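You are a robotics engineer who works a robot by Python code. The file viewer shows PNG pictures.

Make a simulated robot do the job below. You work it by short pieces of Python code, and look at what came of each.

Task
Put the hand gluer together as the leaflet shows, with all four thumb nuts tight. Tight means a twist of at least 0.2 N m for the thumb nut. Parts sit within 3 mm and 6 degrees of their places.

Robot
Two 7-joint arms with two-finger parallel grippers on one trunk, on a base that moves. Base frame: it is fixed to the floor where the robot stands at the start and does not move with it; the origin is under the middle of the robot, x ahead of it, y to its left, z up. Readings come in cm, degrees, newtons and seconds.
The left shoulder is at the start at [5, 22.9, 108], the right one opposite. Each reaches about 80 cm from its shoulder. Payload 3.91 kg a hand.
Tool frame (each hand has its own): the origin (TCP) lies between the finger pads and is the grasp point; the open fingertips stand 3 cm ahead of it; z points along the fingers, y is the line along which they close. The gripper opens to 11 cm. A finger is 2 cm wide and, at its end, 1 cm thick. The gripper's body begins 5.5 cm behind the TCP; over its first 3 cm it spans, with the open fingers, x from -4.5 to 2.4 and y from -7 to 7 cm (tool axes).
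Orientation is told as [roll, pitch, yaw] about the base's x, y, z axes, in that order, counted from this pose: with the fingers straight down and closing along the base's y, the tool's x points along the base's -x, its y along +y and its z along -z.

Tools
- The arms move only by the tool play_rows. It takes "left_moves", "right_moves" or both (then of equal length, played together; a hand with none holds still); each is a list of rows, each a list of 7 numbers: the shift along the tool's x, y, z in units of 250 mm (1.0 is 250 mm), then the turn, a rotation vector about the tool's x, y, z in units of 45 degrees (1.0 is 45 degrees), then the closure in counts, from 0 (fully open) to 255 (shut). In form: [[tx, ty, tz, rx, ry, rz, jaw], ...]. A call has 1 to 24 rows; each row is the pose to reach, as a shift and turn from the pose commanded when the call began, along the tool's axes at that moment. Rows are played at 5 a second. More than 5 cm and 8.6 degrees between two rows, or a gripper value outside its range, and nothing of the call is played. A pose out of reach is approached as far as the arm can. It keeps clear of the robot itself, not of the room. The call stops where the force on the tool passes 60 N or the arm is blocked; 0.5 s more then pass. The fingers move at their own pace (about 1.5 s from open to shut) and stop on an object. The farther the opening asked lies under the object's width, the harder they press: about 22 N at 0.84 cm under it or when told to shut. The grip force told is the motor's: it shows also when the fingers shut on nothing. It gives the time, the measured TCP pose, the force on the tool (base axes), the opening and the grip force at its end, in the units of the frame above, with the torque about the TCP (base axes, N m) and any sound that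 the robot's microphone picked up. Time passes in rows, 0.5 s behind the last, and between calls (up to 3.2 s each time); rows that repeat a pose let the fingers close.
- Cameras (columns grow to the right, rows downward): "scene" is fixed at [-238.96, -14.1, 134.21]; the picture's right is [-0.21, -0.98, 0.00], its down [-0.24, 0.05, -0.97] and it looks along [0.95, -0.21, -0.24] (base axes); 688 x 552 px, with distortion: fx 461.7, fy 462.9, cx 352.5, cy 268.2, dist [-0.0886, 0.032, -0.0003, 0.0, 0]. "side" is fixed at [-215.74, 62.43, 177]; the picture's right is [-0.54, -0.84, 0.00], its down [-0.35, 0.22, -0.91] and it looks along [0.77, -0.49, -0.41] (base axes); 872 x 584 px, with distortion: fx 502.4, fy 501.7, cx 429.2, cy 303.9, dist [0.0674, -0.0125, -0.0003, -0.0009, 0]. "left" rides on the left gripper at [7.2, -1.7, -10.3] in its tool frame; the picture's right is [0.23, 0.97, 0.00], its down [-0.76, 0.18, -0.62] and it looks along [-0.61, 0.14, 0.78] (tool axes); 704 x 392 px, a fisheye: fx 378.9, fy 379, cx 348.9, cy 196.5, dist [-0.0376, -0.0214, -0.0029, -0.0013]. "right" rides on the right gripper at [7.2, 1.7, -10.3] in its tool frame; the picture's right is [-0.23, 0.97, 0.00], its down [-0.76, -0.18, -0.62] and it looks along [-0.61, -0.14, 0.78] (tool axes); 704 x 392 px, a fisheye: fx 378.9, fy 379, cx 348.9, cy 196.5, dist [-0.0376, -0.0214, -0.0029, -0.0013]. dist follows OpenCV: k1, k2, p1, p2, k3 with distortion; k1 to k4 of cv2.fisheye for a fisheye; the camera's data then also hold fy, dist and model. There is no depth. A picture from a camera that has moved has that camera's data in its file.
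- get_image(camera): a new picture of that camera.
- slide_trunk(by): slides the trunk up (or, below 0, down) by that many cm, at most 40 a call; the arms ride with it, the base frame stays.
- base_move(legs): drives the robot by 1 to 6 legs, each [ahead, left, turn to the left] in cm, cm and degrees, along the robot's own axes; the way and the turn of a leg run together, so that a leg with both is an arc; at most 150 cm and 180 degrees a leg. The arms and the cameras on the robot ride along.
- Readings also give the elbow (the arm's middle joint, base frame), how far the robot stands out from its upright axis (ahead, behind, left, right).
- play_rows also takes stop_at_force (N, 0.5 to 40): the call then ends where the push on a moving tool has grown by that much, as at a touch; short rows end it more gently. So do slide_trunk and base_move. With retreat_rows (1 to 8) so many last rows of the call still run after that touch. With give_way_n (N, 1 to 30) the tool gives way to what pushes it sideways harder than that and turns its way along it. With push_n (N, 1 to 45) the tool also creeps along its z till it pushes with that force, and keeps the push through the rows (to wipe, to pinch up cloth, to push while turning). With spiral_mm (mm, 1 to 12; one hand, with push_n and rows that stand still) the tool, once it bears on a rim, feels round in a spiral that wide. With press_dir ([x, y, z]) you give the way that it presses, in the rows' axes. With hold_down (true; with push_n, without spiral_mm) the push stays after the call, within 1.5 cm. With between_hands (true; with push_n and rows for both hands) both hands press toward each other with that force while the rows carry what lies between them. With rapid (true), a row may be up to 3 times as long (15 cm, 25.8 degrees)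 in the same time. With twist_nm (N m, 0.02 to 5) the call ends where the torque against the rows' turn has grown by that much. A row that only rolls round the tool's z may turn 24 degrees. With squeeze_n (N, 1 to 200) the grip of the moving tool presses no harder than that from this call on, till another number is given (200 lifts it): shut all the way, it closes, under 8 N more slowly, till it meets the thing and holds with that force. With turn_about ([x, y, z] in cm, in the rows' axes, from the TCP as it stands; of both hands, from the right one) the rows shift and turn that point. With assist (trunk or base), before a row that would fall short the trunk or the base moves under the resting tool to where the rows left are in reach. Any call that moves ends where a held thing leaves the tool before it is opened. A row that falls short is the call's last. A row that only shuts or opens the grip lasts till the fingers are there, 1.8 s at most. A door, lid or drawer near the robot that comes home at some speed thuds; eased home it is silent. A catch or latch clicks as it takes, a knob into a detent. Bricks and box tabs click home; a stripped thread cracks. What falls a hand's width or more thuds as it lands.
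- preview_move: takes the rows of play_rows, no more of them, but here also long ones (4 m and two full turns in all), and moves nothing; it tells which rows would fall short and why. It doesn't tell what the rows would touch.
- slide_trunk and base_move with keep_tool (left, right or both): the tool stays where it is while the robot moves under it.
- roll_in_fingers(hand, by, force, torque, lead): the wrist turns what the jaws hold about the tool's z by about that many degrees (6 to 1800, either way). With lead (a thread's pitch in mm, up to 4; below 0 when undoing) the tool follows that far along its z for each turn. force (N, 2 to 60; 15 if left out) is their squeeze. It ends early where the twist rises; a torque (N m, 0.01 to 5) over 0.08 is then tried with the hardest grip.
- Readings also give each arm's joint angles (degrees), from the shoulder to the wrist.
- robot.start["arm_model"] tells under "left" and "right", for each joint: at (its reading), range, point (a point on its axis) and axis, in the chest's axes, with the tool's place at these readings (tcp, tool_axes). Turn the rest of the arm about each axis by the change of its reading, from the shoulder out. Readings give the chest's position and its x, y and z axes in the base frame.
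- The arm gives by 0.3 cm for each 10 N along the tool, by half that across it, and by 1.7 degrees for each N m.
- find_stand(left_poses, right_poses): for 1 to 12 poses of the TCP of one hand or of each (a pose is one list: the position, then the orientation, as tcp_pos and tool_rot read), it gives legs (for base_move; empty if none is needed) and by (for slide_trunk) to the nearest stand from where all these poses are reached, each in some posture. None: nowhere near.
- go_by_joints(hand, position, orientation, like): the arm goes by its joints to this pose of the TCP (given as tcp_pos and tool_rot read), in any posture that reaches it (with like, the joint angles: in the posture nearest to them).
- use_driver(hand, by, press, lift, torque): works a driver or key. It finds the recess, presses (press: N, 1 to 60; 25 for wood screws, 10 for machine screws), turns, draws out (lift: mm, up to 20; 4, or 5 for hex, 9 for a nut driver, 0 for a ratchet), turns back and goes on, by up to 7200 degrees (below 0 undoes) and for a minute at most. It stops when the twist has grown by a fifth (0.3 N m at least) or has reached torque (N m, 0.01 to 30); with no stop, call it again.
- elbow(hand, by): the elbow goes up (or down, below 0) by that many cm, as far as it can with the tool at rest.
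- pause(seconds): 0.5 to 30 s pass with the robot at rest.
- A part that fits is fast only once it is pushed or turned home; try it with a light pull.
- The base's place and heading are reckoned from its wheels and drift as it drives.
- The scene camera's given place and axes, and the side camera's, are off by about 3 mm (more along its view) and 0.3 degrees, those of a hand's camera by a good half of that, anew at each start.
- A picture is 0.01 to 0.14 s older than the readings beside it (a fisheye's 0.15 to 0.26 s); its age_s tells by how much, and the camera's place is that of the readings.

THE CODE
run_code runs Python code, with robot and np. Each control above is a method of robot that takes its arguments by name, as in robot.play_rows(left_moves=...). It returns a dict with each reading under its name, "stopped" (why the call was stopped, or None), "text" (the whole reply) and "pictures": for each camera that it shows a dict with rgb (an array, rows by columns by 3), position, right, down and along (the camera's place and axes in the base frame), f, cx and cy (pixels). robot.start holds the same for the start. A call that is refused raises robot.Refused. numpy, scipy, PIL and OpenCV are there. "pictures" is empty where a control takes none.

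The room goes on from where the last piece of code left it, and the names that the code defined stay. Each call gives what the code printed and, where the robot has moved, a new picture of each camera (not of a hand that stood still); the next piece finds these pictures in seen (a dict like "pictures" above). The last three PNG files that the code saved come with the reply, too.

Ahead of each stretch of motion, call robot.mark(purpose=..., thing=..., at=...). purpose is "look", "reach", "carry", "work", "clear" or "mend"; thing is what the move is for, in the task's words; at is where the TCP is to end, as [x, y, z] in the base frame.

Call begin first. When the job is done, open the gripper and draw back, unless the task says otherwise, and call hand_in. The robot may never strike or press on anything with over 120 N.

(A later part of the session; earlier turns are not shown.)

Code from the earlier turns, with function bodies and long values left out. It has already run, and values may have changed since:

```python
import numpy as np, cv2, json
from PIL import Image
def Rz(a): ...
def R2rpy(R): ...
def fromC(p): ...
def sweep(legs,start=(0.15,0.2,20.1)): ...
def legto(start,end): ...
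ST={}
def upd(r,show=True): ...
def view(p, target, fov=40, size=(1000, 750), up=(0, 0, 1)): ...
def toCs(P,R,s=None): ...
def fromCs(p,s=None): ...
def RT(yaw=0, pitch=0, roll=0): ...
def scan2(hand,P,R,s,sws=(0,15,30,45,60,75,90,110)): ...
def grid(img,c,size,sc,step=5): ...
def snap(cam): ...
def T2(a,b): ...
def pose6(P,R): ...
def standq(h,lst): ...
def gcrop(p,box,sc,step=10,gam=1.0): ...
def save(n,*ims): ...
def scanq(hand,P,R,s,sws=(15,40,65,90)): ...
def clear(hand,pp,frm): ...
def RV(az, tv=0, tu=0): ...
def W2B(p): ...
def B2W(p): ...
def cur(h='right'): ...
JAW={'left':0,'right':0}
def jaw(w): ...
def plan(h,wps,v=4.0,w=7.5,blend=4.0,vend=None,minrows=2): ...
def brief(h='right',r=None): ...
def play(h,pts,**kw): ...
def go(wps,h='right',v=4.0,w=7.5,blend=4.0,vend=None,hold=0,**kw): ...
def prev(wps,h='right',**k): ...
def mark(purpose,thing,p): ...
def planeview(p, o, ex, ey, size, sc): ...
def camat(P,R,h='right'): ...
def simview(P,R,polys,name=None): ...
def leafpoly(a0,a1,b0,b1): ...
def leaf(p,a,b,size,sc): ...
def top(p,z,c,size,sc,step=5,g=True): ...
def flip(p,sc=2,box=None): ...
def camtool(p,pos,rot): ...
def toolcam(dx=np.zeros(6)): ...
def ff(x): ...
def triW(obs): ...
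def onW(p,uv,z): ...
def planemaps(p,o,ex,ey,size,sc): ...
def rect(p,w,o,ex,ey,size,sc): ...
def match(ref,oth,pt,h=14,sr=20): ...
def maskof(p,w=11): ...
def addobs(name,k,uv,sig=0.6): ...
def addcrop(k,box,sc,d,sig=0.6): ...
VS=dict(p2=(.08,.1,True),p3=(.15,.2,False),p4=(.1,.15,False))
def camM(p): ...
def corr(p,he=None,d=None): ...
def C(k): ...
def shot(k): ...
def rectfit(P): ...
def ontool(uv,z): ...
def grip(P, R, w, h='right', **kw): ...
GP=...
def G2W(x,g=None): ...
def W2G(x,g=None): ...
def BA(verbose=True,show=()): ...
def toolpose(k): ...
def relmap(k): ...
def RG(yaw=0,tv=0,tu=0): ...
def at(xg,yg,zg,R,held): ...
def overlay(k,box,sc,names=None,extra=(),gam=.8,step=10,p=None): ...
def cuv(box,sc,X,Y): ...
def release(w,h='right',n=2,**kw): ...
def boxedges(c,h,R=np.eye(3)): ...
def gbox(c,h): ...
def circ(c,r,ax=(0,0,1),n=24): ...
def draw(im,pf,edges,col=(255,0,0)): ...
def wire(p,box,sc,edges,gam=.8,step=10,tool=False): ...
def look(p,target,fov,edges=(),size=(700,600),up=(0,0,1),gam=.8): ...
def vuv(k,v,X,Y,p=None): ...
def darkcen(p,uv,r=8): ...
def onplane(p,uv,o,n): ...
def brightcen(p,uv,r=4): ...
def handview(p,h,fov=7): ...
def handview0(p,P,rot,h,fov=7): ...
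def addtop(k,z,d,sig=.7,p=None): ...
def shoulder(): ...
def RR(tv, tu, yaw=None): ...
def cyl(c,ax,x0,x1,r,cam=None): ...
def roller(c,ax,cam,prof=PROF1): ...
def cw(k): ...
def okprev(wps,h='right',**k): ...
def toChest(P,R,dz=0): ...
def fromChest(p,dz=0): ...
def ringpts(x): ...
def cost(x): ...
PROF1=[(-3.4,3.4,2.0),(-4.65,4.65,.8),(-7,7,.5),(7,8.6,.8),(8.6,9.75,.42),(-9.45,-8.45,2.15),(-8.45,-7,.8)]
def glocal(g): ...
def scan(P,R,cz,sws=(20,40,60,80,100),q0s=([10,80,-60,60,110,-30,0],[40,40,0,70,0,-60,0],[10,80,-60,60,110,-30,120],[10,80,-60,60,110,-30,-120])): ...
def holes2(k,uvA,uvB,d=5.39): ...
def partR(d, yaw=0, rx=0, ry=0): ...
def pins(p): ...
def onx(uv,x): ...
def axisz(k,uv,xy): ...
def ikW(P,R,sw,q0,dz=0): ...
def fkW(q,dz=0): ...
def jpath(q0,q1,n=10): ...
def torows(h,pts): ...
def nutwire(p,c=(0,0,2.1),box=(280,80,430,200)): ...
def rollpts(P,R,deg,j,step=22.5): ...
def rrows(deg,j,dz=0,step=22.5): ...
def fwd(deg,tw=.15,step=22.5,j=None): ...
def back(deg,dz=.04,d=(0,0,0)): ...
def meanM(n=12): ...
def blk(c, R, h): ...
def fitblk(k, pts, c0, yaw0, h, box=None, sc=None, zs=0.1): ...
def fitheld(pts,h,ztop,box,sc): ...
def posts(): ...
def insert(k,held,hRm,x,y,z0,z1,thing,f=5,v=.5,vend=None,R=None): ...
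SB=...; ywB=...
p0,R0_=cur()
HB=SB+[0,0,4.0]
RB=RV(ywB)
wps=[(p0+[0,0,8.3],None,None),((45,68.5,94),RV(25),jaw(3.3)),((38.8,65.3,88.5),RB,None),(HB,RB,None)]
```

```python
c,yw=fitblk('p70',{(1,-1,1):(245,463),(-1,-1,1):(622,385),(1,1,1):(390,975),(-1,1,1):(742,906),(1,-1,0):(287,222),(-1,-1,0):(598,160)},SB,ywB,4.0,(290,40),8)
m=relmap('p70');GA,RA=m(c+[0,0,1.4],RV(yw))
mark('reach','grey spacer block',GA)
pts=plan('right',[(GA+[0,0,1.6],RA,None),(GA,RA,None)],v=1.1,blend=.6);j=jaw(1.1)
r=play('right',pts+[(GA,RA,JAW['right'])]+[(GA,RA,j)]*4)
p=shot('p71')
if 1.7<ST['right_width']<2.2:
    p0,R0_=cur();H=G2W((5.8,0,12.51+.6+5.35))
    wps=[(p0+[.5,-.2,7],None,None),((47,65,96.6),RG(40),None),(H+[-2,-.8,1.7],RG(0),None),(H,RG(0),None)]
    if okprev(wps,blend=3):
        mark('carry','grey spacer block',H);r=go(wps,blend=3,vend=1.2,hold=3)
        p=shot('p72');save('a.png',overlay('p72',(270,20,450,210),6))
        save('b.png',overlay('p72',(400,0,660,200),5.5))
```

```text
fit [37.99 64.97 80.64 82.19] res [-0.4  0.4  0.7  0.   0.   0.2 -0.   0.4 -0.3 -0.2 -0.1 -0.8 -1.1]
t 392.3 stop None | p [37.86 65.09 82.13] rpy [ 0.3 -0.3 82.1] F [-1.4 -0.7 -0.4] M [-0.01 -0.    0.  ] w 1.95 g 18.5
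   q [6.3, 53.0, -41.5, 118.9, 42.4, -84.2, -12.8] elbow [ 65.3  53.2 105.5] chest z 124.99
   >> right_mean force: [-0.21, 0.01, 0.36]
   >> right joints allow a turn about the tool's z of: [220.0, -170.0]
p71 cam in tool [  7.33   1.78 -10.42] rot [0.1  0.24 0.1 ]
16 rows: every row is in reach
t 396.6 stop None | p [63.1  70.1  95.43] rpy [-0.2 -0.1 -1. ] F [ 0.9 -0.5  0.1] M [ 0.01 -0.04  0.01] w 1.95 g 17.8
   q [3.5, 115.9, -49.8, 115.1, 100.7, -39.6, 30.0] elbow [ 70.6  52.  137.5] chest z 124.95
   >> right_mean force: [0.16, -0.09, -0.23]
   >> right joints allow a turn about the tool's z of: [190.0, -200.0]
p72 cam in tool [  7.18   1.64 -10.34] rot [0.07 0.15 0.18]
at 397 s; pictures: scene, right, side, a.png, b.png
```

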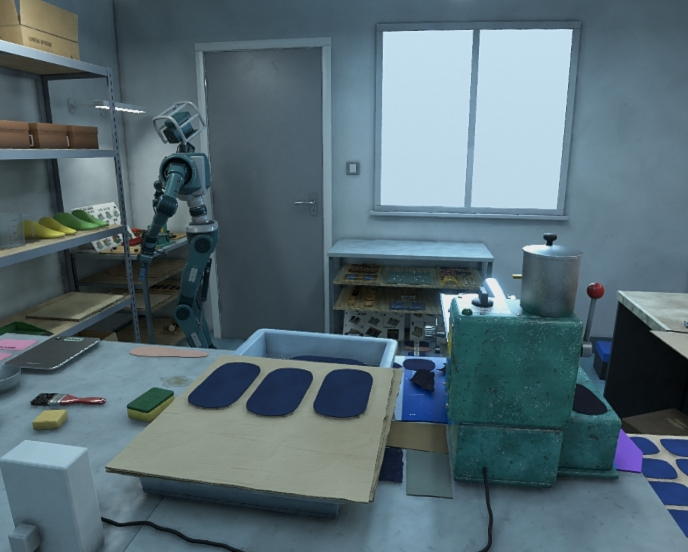

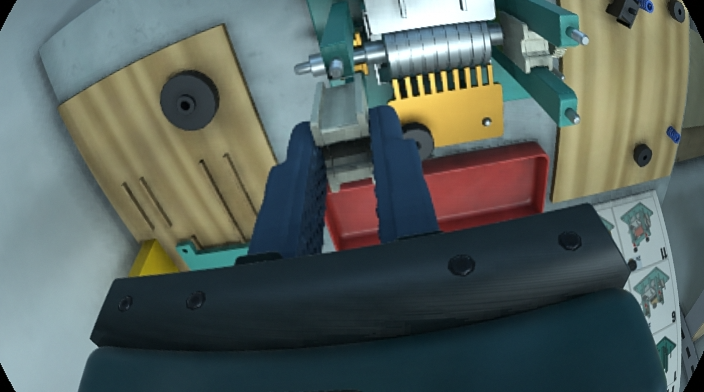

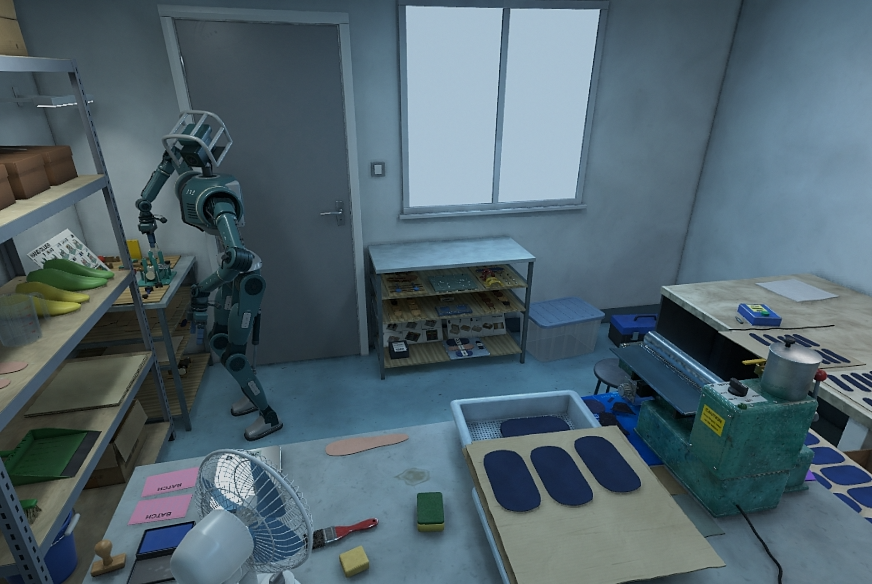

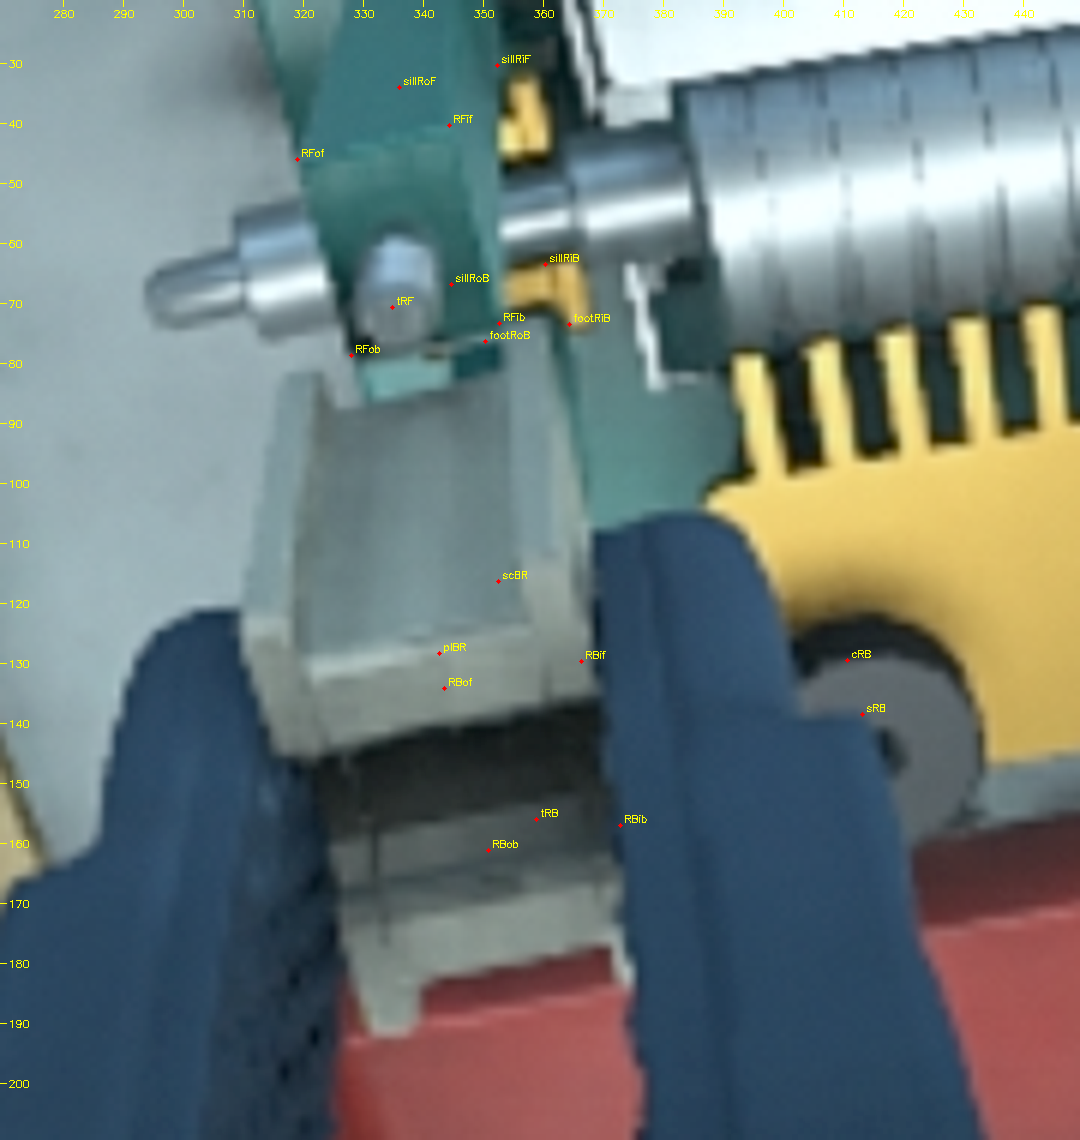

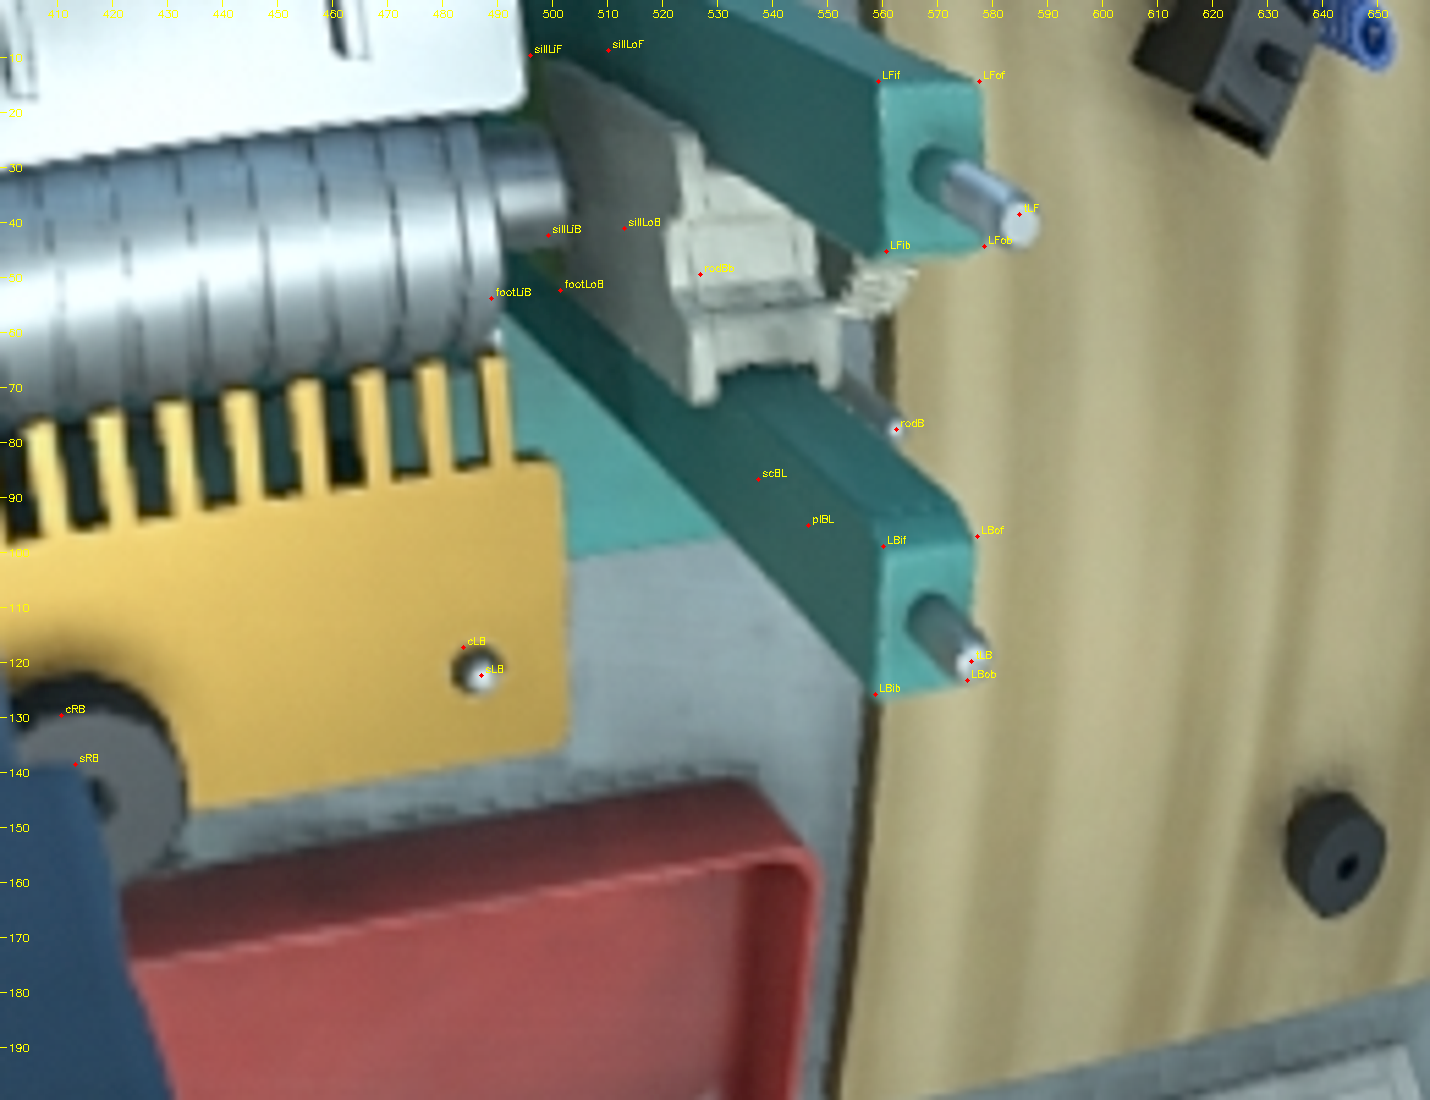

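```python
k='p72';VS[k]=(.11,.18,False)
addcrop(k,(270,20),6,dict(RFof=(301,168),RFif=(453,135),tRF=(398,316)))
addcrop(k,(400,0),5.5,dict(LFif=(880,85),LFof=(982,84),LFib=(887,260),tLF=(1020,225),LBif=(882,552),LBof=(976,540),LBib=(874,704),tLB=(972,664),sLB=(482,678),rodB=(895,428)))
HE,DV,XP=BA(False,());pt,Rt=toolpose(k);print(DV[k],W2G(pt),Rz(-GP['yaw'])@Rt[:,2])
hc,hR=fitheld({(1,-1,1):(238,628),(-1,-1,1):(586,562),(1,1,1):(369,1044),(1,-1,0):(285,377),(-1,-1,0):(555,321)},4.0,1.45,(270,20),6)
hb=hc+hR@[0,0,-4];b=W2G(pt+Rt@hb);print('bottom',b,'axes',np.round(Rz(-GP['yaw'])@Rt@hR,3))
save('b.png',wire(C(k),(290,20,400,210),6,blk(pt+Rt@hc,Rt@hR,4)+posts()))
if np.linalg.norm(b[:2]-[5.8,0])<.4:
    r=insert(k,hb,hR,5.8,0,12.95,4.25,'grey spacer block',v=.45)
    p=shot('p73');pt,Rt=toolpose('p73');print(W2G(pt+Rt@hb))
```

```text
[-0.01 -0.09 -0.    0.09  0.02 -0.03] [ 5.8  -0.17 18.52] [ 0.  0. -1.]
held [-0.03  0.    1.37  0.01  0.34  0.45] res [ 0.4  0.1 -1.3 -0.4  0.9  0.6  0.4 -0.1 -0.2 -0.1 -0.3  0.   0.   0.3  0.9]
bottom [ 5.82 -0.16 13.15] axes [[ 1.    0.01 -0.  ]
 [-0.01  1.    0.01]
 [ 0.   -0.01  1.  ]]
t 401.4 stop None | p [63.12 70.25 86.72] rpy [-0.1 -0.6 -0.7] F [ 0.2 -0.5  4. ] M [-0.06  0.05  0.  ] w 1.95 g 17.3
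   q [-3.0, 100.6, -47.6, 106.7, 85.3, -38.2, 36.9] elbow [ 72.5  53.7 129.3] chest z 124.95
   >> right joints allow a turn about the tool's z of: [130.0, -210.0]
p73 cam in tool [  7.08   1.76 -10.13] rot [0.04 0.19 0.04]
[5.66 0.2  4.22]
at 401 s; pictures: scene, right, side, b.png
```

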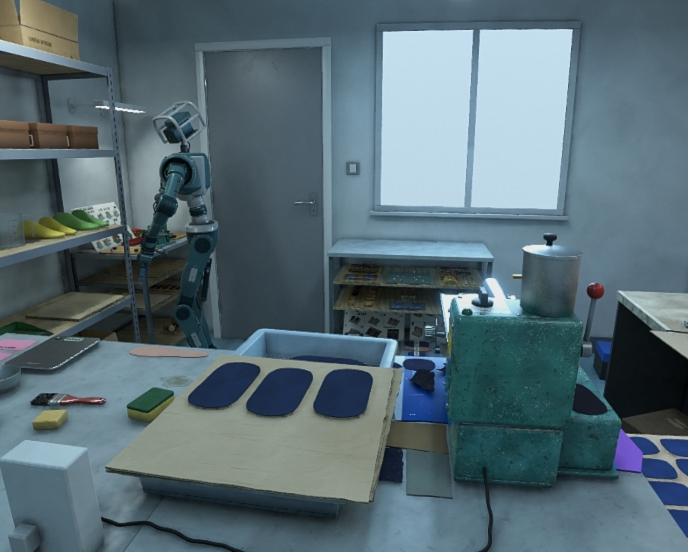

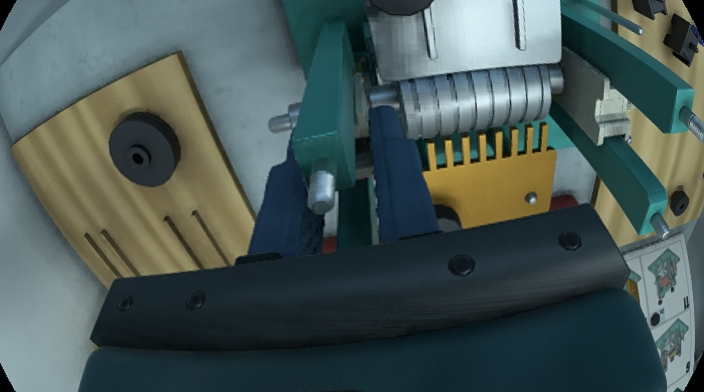

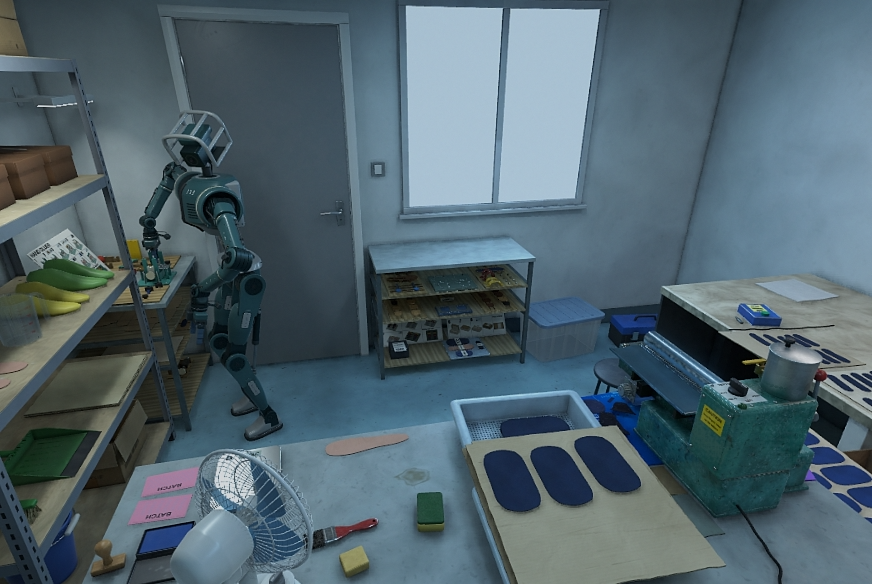

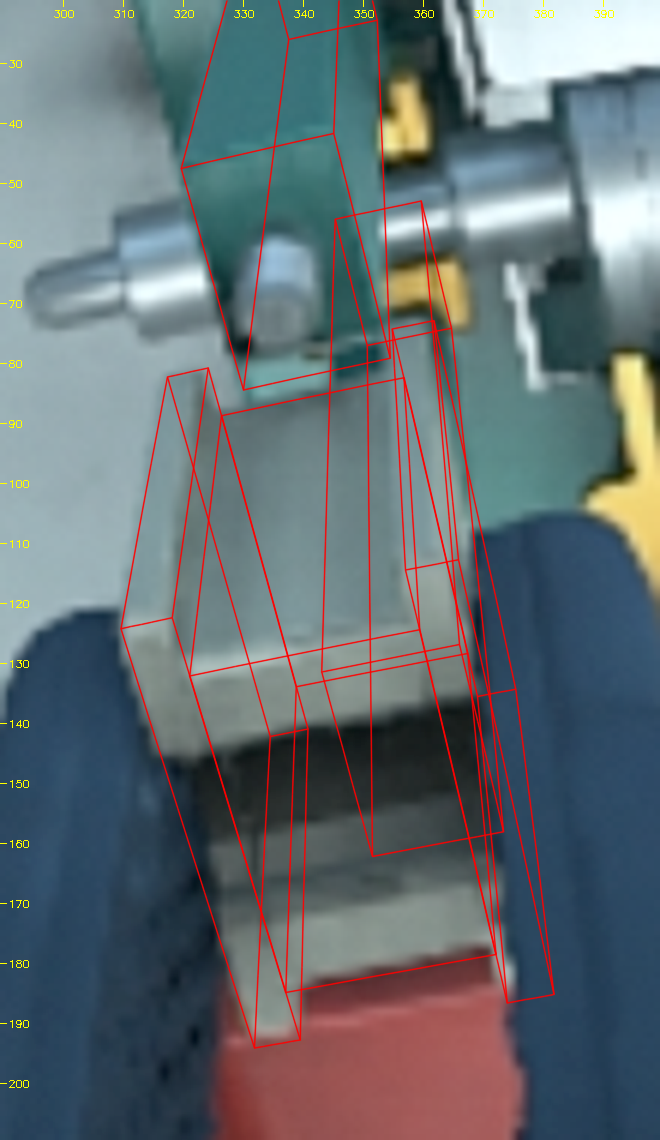

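```python
print(PROF1)
RC=np.array([84,104.6,79.6])
ims=[look(C(k),RC,f,size=(750,520))[0] for k,f in(('p21',60),('p22',65),('p61',32),('p39',35))]
Image.fromarray(np.vstack([np.hstack(ims[:2]),np.hstack(ims[2:])])).save('a.png')
PROF2=[(-3.2,3.2,2.0),(-4.65,4.65,.8),(-7,7,.5),(-8.45,-7,.8),(7,7.5,.8),(-9.45,-8.45,2.15)]
ims=[look(C(k),RC,f,roller(RC,(1,0,0),B2W(C(k)['position']),PROF2),size=(750,520))[0] for k,f in(('p21',60),('p22',65),('p61',32),('p39',35))]
Image.fromarray(np.vstack([np.hstack(ims[:2]),np.hstack(ims[2:])])).save('b.png')
print({k:np.round(R2rpy(Rz(-90)@toolpose(k)[1])).tolist() for k in('p22','p24','p26','p28')},toolpose('p24')[0])
```

```text
[(-3.4, 3.4, 2.0), (-4.65, 4.65, 0.8), (-7, 7, 0.5), (7, 8.6, 0.8), (8.6, 9.75, 0.42), (-9.45, -8.45, 2.15), (-8.45, -7, 0.8)]
{'p22': [31.0, -10.0, -97.0], 'p24': [31.0, -10.0, -97.0], 'p26': [-0.0, -13.0, -91.0], 'p28': [-0.0, -12.0, -91.0]} [83.28 97.41 81.31]
at 401 s; pictures: a.png, b.png
```

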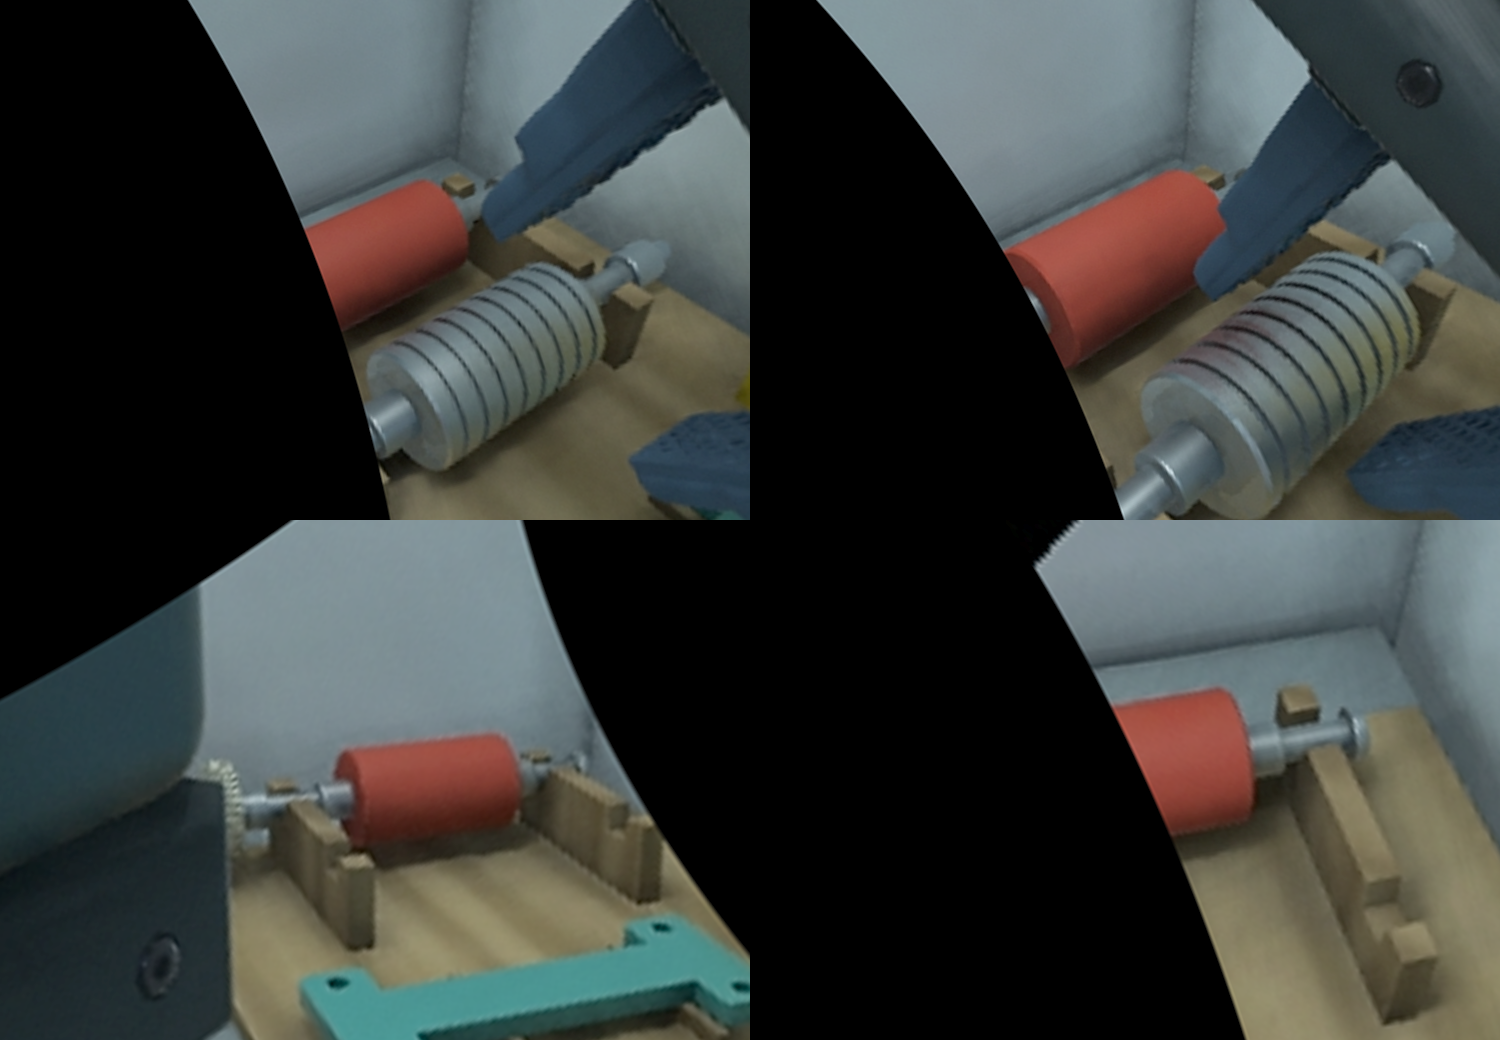

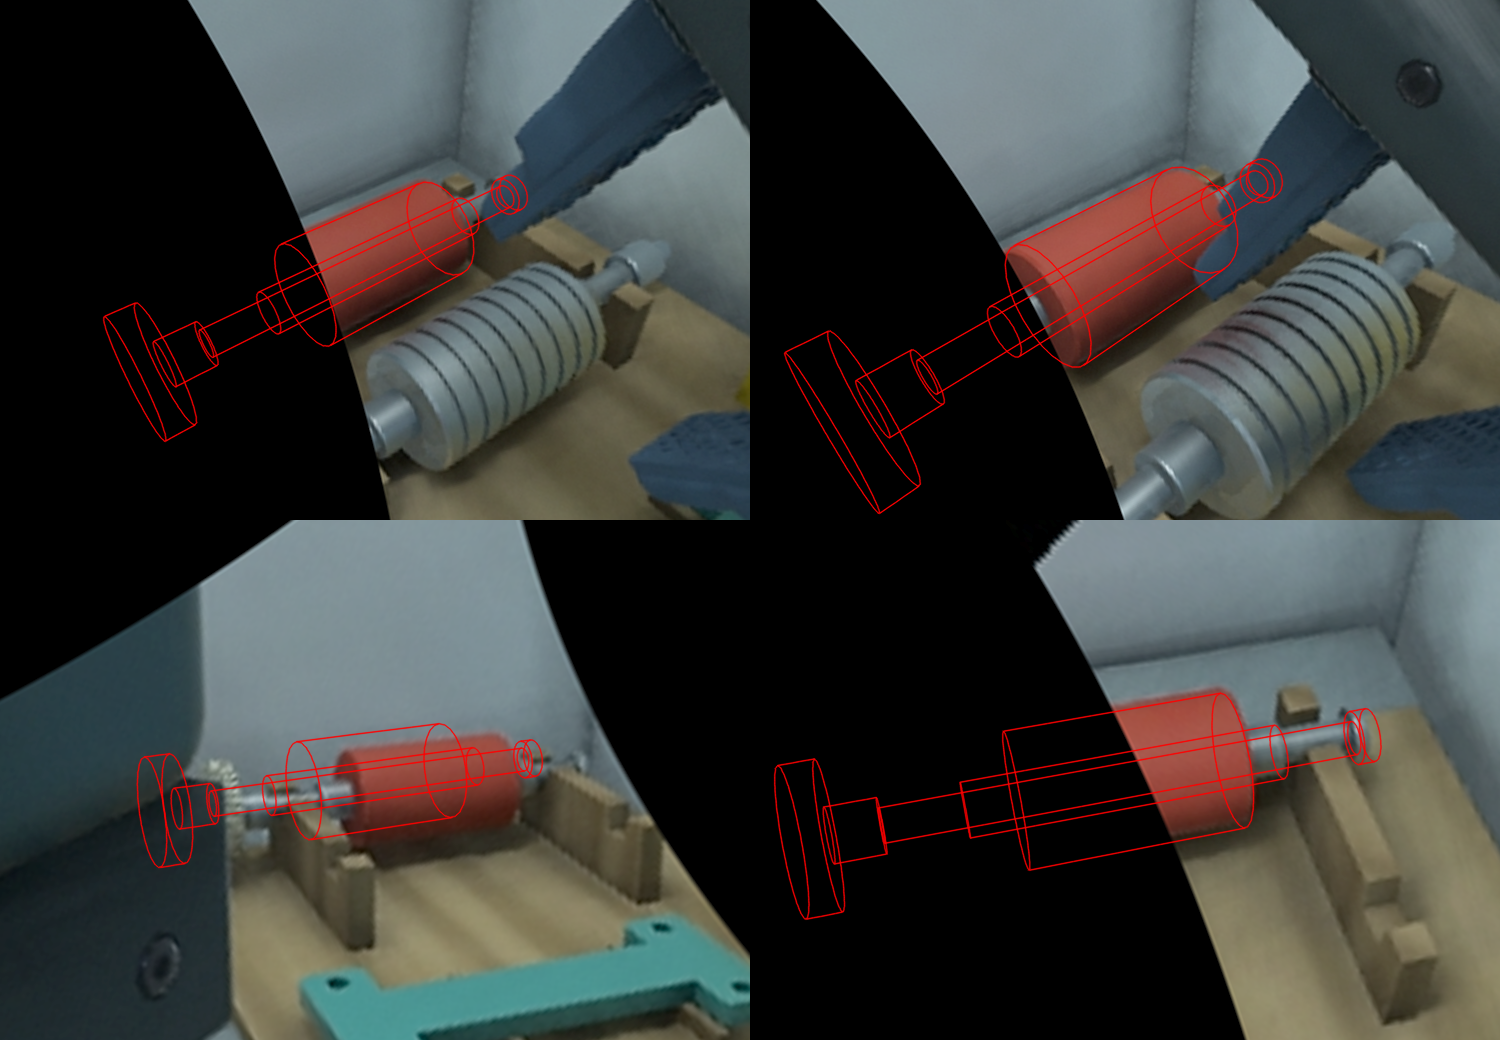

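```python
Rr_=RR(27,11,yaw=-.6);GR=RC+[-.6,0,0]-1.9*Rr_[:,2];print(GR)
for du in(9,11,13):
    for cz in(104,108,112):
        q,e,s=ikW(GR-[du,0,0],Rr_,70,[40,40,0,40,60,-60,60],cz-ST['chest position'][2]);print(du,cz,np.round(q),'%.2f'%e,np.round(fkW(q,cz-ST['chest position'][2])[2][3]+[du,0,0]))
w=4.9
for s in(-1,1):
    for x in(-1,1): print(np.round(GR+Rr_@[x,s*(w/2+.8),3],2))
print(legto((24.7,28,111.6),(35.7,28,111.6)))
```

```text
[ 83.03 103.76  81.26]
9 104 [ 72.  57. -56.  24.  64. -60.  81.] 0.00 [70. 67. 99.]
9 108 [ 70.  52. -56.  14.  66. -54.  75.] 0.00 [ 68.  68. 102.]
9 112 [  75.   48. -147.    8.  158.  -44.   69.] 0.63 [ 66.  68. 105.]
11 104 [ 68.  59. -53.  33.  61. -62.  87.] 0.00 [73. 66. 99.]
11 108 [ 64.  56. -51.  27.  61. -57.  85.] 0.00 [ 72.  66. 101.]
11 112 [ 65.  50. -52.  15.  64. -51.  78.] 0.00 [ 69.  68. 104.]
13 104 [ 65.  60. -51.  39.  59. -64.  92.] 0.00 [76. 66. 98.]
13 108 [ 61.  57. -49.  35.  58. -59.  91.] 0.00 [ 75.  66. 100.]
13 112 [ 60.  53. -49.  27.  59. -54.  88.] 0.00 [ 73.  66. 103.]
[ 84.57 102.1   77.33]
[ 82.6  102.29  76.99]
[ 84.63 107.89  80.28]
[ 82.66 108.08  79.94]
[np.float64(-4.0), np.float64(-10.2), 0.0]
at 401 s; pictures: none, as the robot has not moved
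```

```python
sc_=snap('scene');sd_=snap('side')
print('knee at trunk 110 (approx.)',triW([(sc_,(168,321)),(sd_,(218,373))]))
for nm,pp in(('scene',sc_),('side',sd_)):
    E=[(np.array([24,59,z]),np.array([94,59,z])) for z in(75.8,45,20)]+[(np.array([24,59,0]),np.array([24,59,76]))]+circ((24.7,28,0),29.5)+circ((24.7,28,35),29.5)
    box=(100,200,260,370) if nm=='scene' else (140,230,330,450)
    im=wire(pp,box,5 if nm=='scene' else 4,E,gam=.6)
    if nm=='scene': a=im
save('a.png',a,im)
for du,dv in((14,-1),(16,-1.5)):
    for cz in(108,112,115):
        q,e,s=ikW(GR-[du,dv,0],Rr_,70,[40,40,0,40,60,-60,60],cz-ST['chest position'][2]);print(du,dv,cz,np.round(q),'%.2f'%e,np.round(fkW(q,cz-ST['chest position'][2])[2][3]+[du,dv,0]))
```

```text
knee at trunk 110 (approx.) ([3.61, 38.74, 44.22], [[0.2, -0.3], [-0.1, 0.3]])
14 -1 108 [ 65.  54. -52.  30.  59. -58.  90.] 0.00 [ 74.  66. 101.]
14 -1 112 [ 64.  49. -53.  19.  61. -52.  85.] 0.00 [ 72.  67. 104.]
14 -1 115 [  73.   43. -147.    8.  155.  -41.   76.] 0.39 [ 69.  68. 106.]
16 -1.5 108 [ 65.  53. -53.  32.  57. -59.  93.] 0.00 [ 75.  66. 101.]
16 -1.5 112 [ 64.  48. -53.  23.  58. -53.  89.] 0.00 [ 73.  66. 103.]
16 -1.5 115 [  73.   41. -147.    8.  153.  -41.   79.] 0.21 [ 70.  68. 106.]
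at 401 s; pictures: a.png
```

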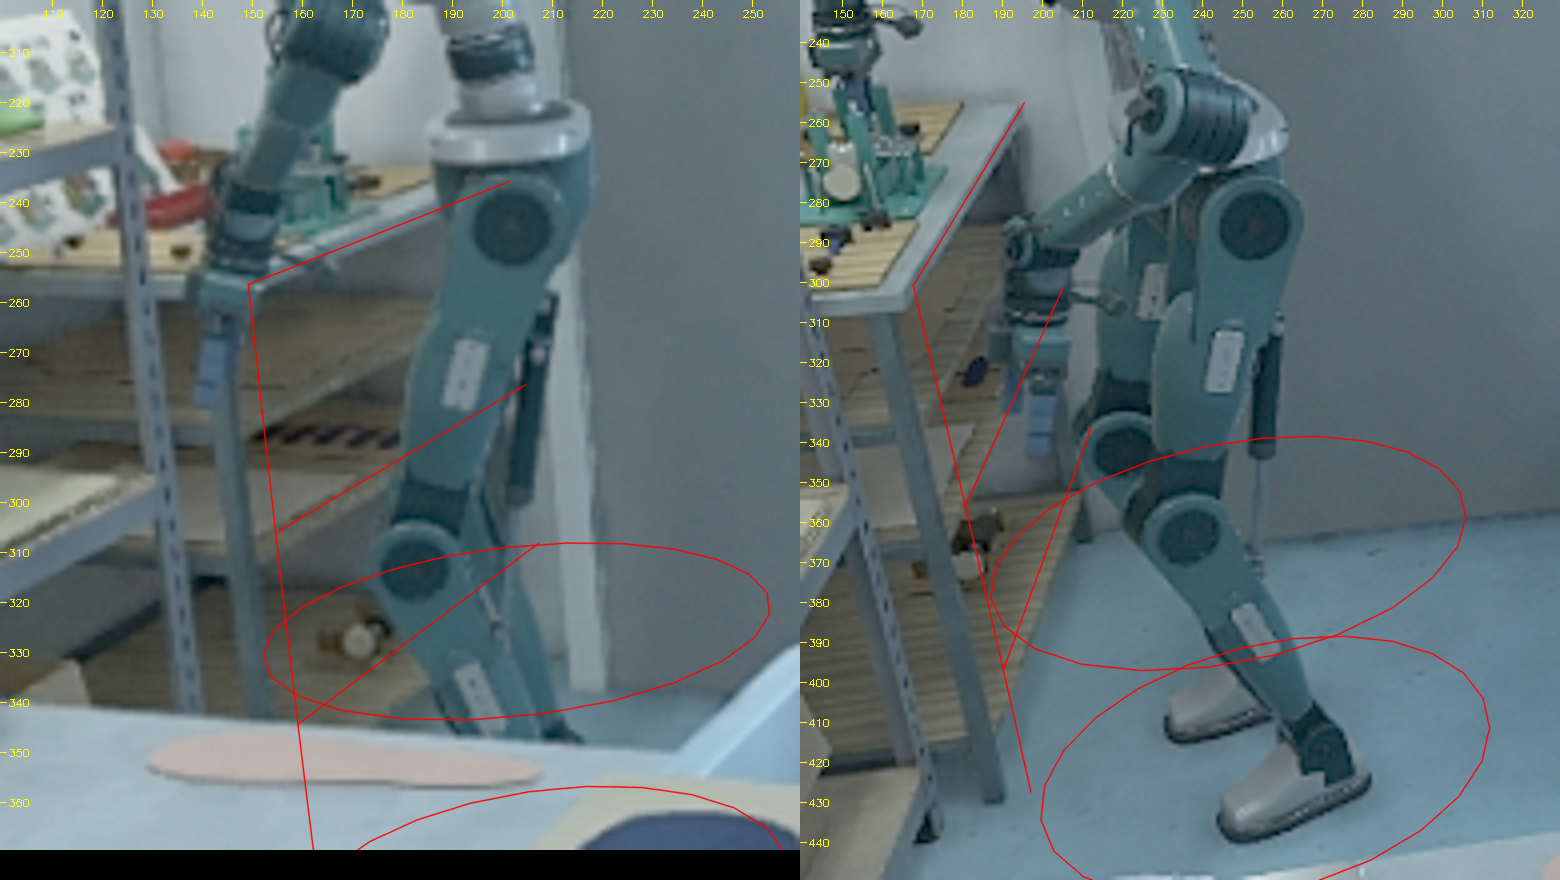

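```python
p0,R0_=cur();mark('clear','grey spacer block',p0+[0,0,7]);r=release(2.8,n=1)
p0,R0_=cur();PRE=np.array([70.4,97,103.5])
wps=[(p0+[0,0,8.3],None,None),((66,81,101),RG(-45,10,3),jaw(4.5)),(PRE,Rr_,jaw(5.4))]
if okprev(wps,blend=3):
    mark('reach','red roller',PRE+[12,0,-18]);r=go(wps,blend=3)
```

```text
t 402.0 stop None | p [63.08 70.35 86.52] rpy [-0.1 -0.5 -0.7] F [ 0.1 -0.8  0.1] M [-0.01  0.02  0.03] w 2.82 g 0.0
   q [-3.1, 100.4, -47.6, 106.6, 85.2, -38.3, 37.0] elbow [ 72.3  53.8 128.9] chest z 124.94
   >> right_mean force: [-0.1, -0.47, 1.32]
   >> right joints allow a turn about the tool's z of: [130.0, -210.0]
17 rows: every row is in reach
t 405.9 stop None | p [ 70.62  96.98 103.43] rpy [ 27.3  -9.5 -95.6] F [0.9 0.5 0.7] M [-0.    0.01 -0.02] w 5.33 g 0.1
   q [-45.4, 114.8, 7.8, 67.8, 104.7, -38.1, 109.0] elbow [ 66.3  61.4 133.1] chest z 125.19
   >> right joints allow a turn about the tool's z of: [90.0, -280.0]
at 406 s; pictures: scene, right, side
```

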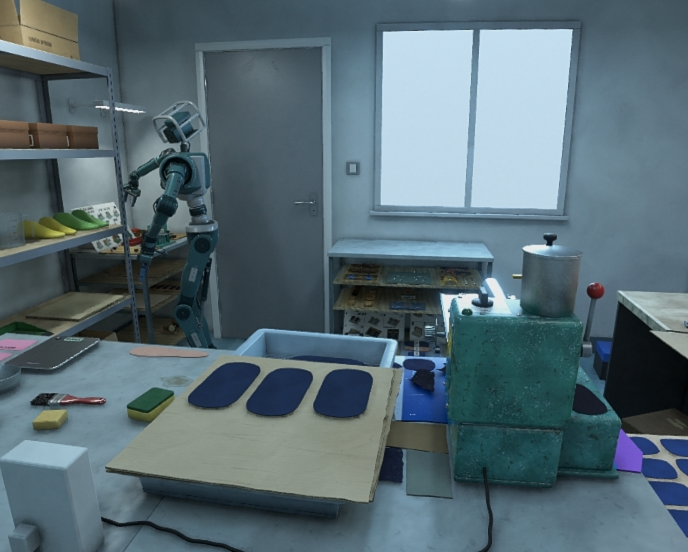

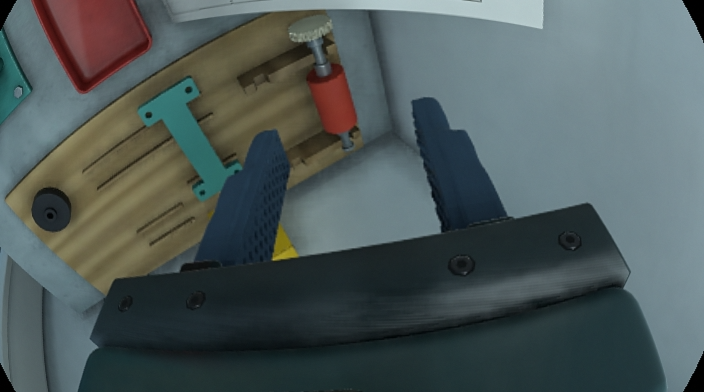

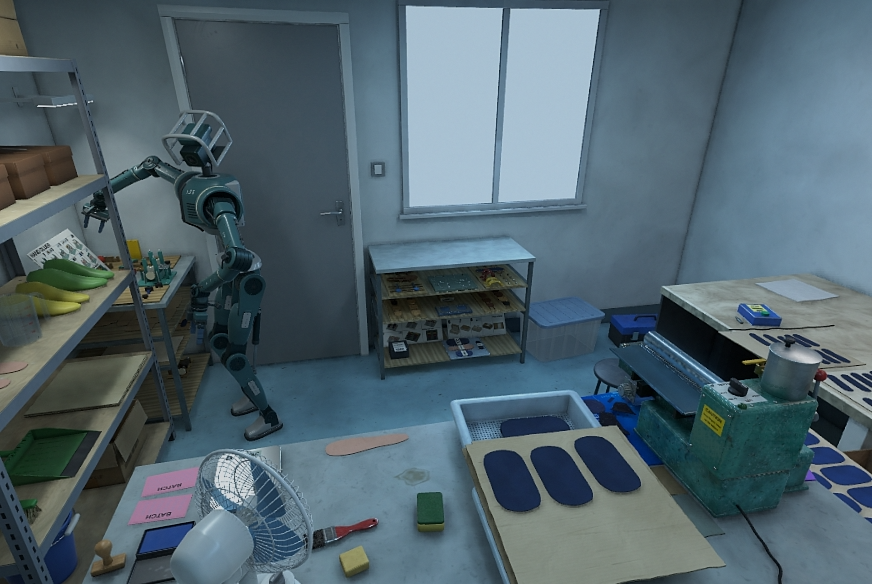

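```python
p=shot('p74')
mark('reach','red roller',PRE+[12,0,-18])
leg=[float(x) for x in legto((24.7,28,111.6),(36.7,28,111.6))];print(leg)
r=upd(robot.base_move(legs=[leg]),False);brief('right',r);print(ST['robot x, y, heading'],B2W([*ST['robot x, y, heading'][:2],0]))
if not r['stopped']:
    r=upd(robot.slide_trunk(by=-17.5),False);brief('right',r);print(ST['stands out'])
    p=shot('p75');print(toolpose('p75'))
    save('a.png',wire(p,(230,0,560,270),4,roller(RC,(1,0,0),B2W(p['position']),PROF2)))
```

```text
p74 cam in tool [  7.23   1.86 -10.22] rot [ 0.22 -0.13  0.05]
[-4.4, -11.2, 0.0]
t 407.8 stop None | p [ 82.41  97.02 103.52] rpy [ 27.3  -9.5 -95.7] F [ 0.3 -0.6 -0.6] M [0.01 0.   0.06] w 5.33 g 0.0
   q [-45.2, 114.7, 7.7, 68.0, 104.5, -38.0, 109.1] elbow [ 78.   61.2 133. ] chest z 125.26
[43.91, 14.09, 91.9] [36.44 28.26  0.  ]
t 410.6 stop None | p [82.41 96.91 85.96] rpy [ 27.3  -9.5 -95.7] F [-0.6 -0.1 -0.2] M [-0.01 -0.    0.  ] w 5.33 g 0.1
   q [-45.4, 114.5, 8.0, 67.9, 104.3, -38.1, 109.1] elbow [ 78.2  61.5 115.3] chest z 107.76
[51.8, 29.5, 57.1, 70.9]
p75 cam in tool [  7.27   1.71 -10.49] rot [ 0.18 -0.    0.06]
(array([82.35, 96.93, 86.02]), array([[-0.98,  0.01,  0.19],
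       [ 0.1 ,  0.89,  0.44],
       [-0.16,  0.45, -0.88]]))
at 411 s; pictures: scene, right, left, side, a.png
```

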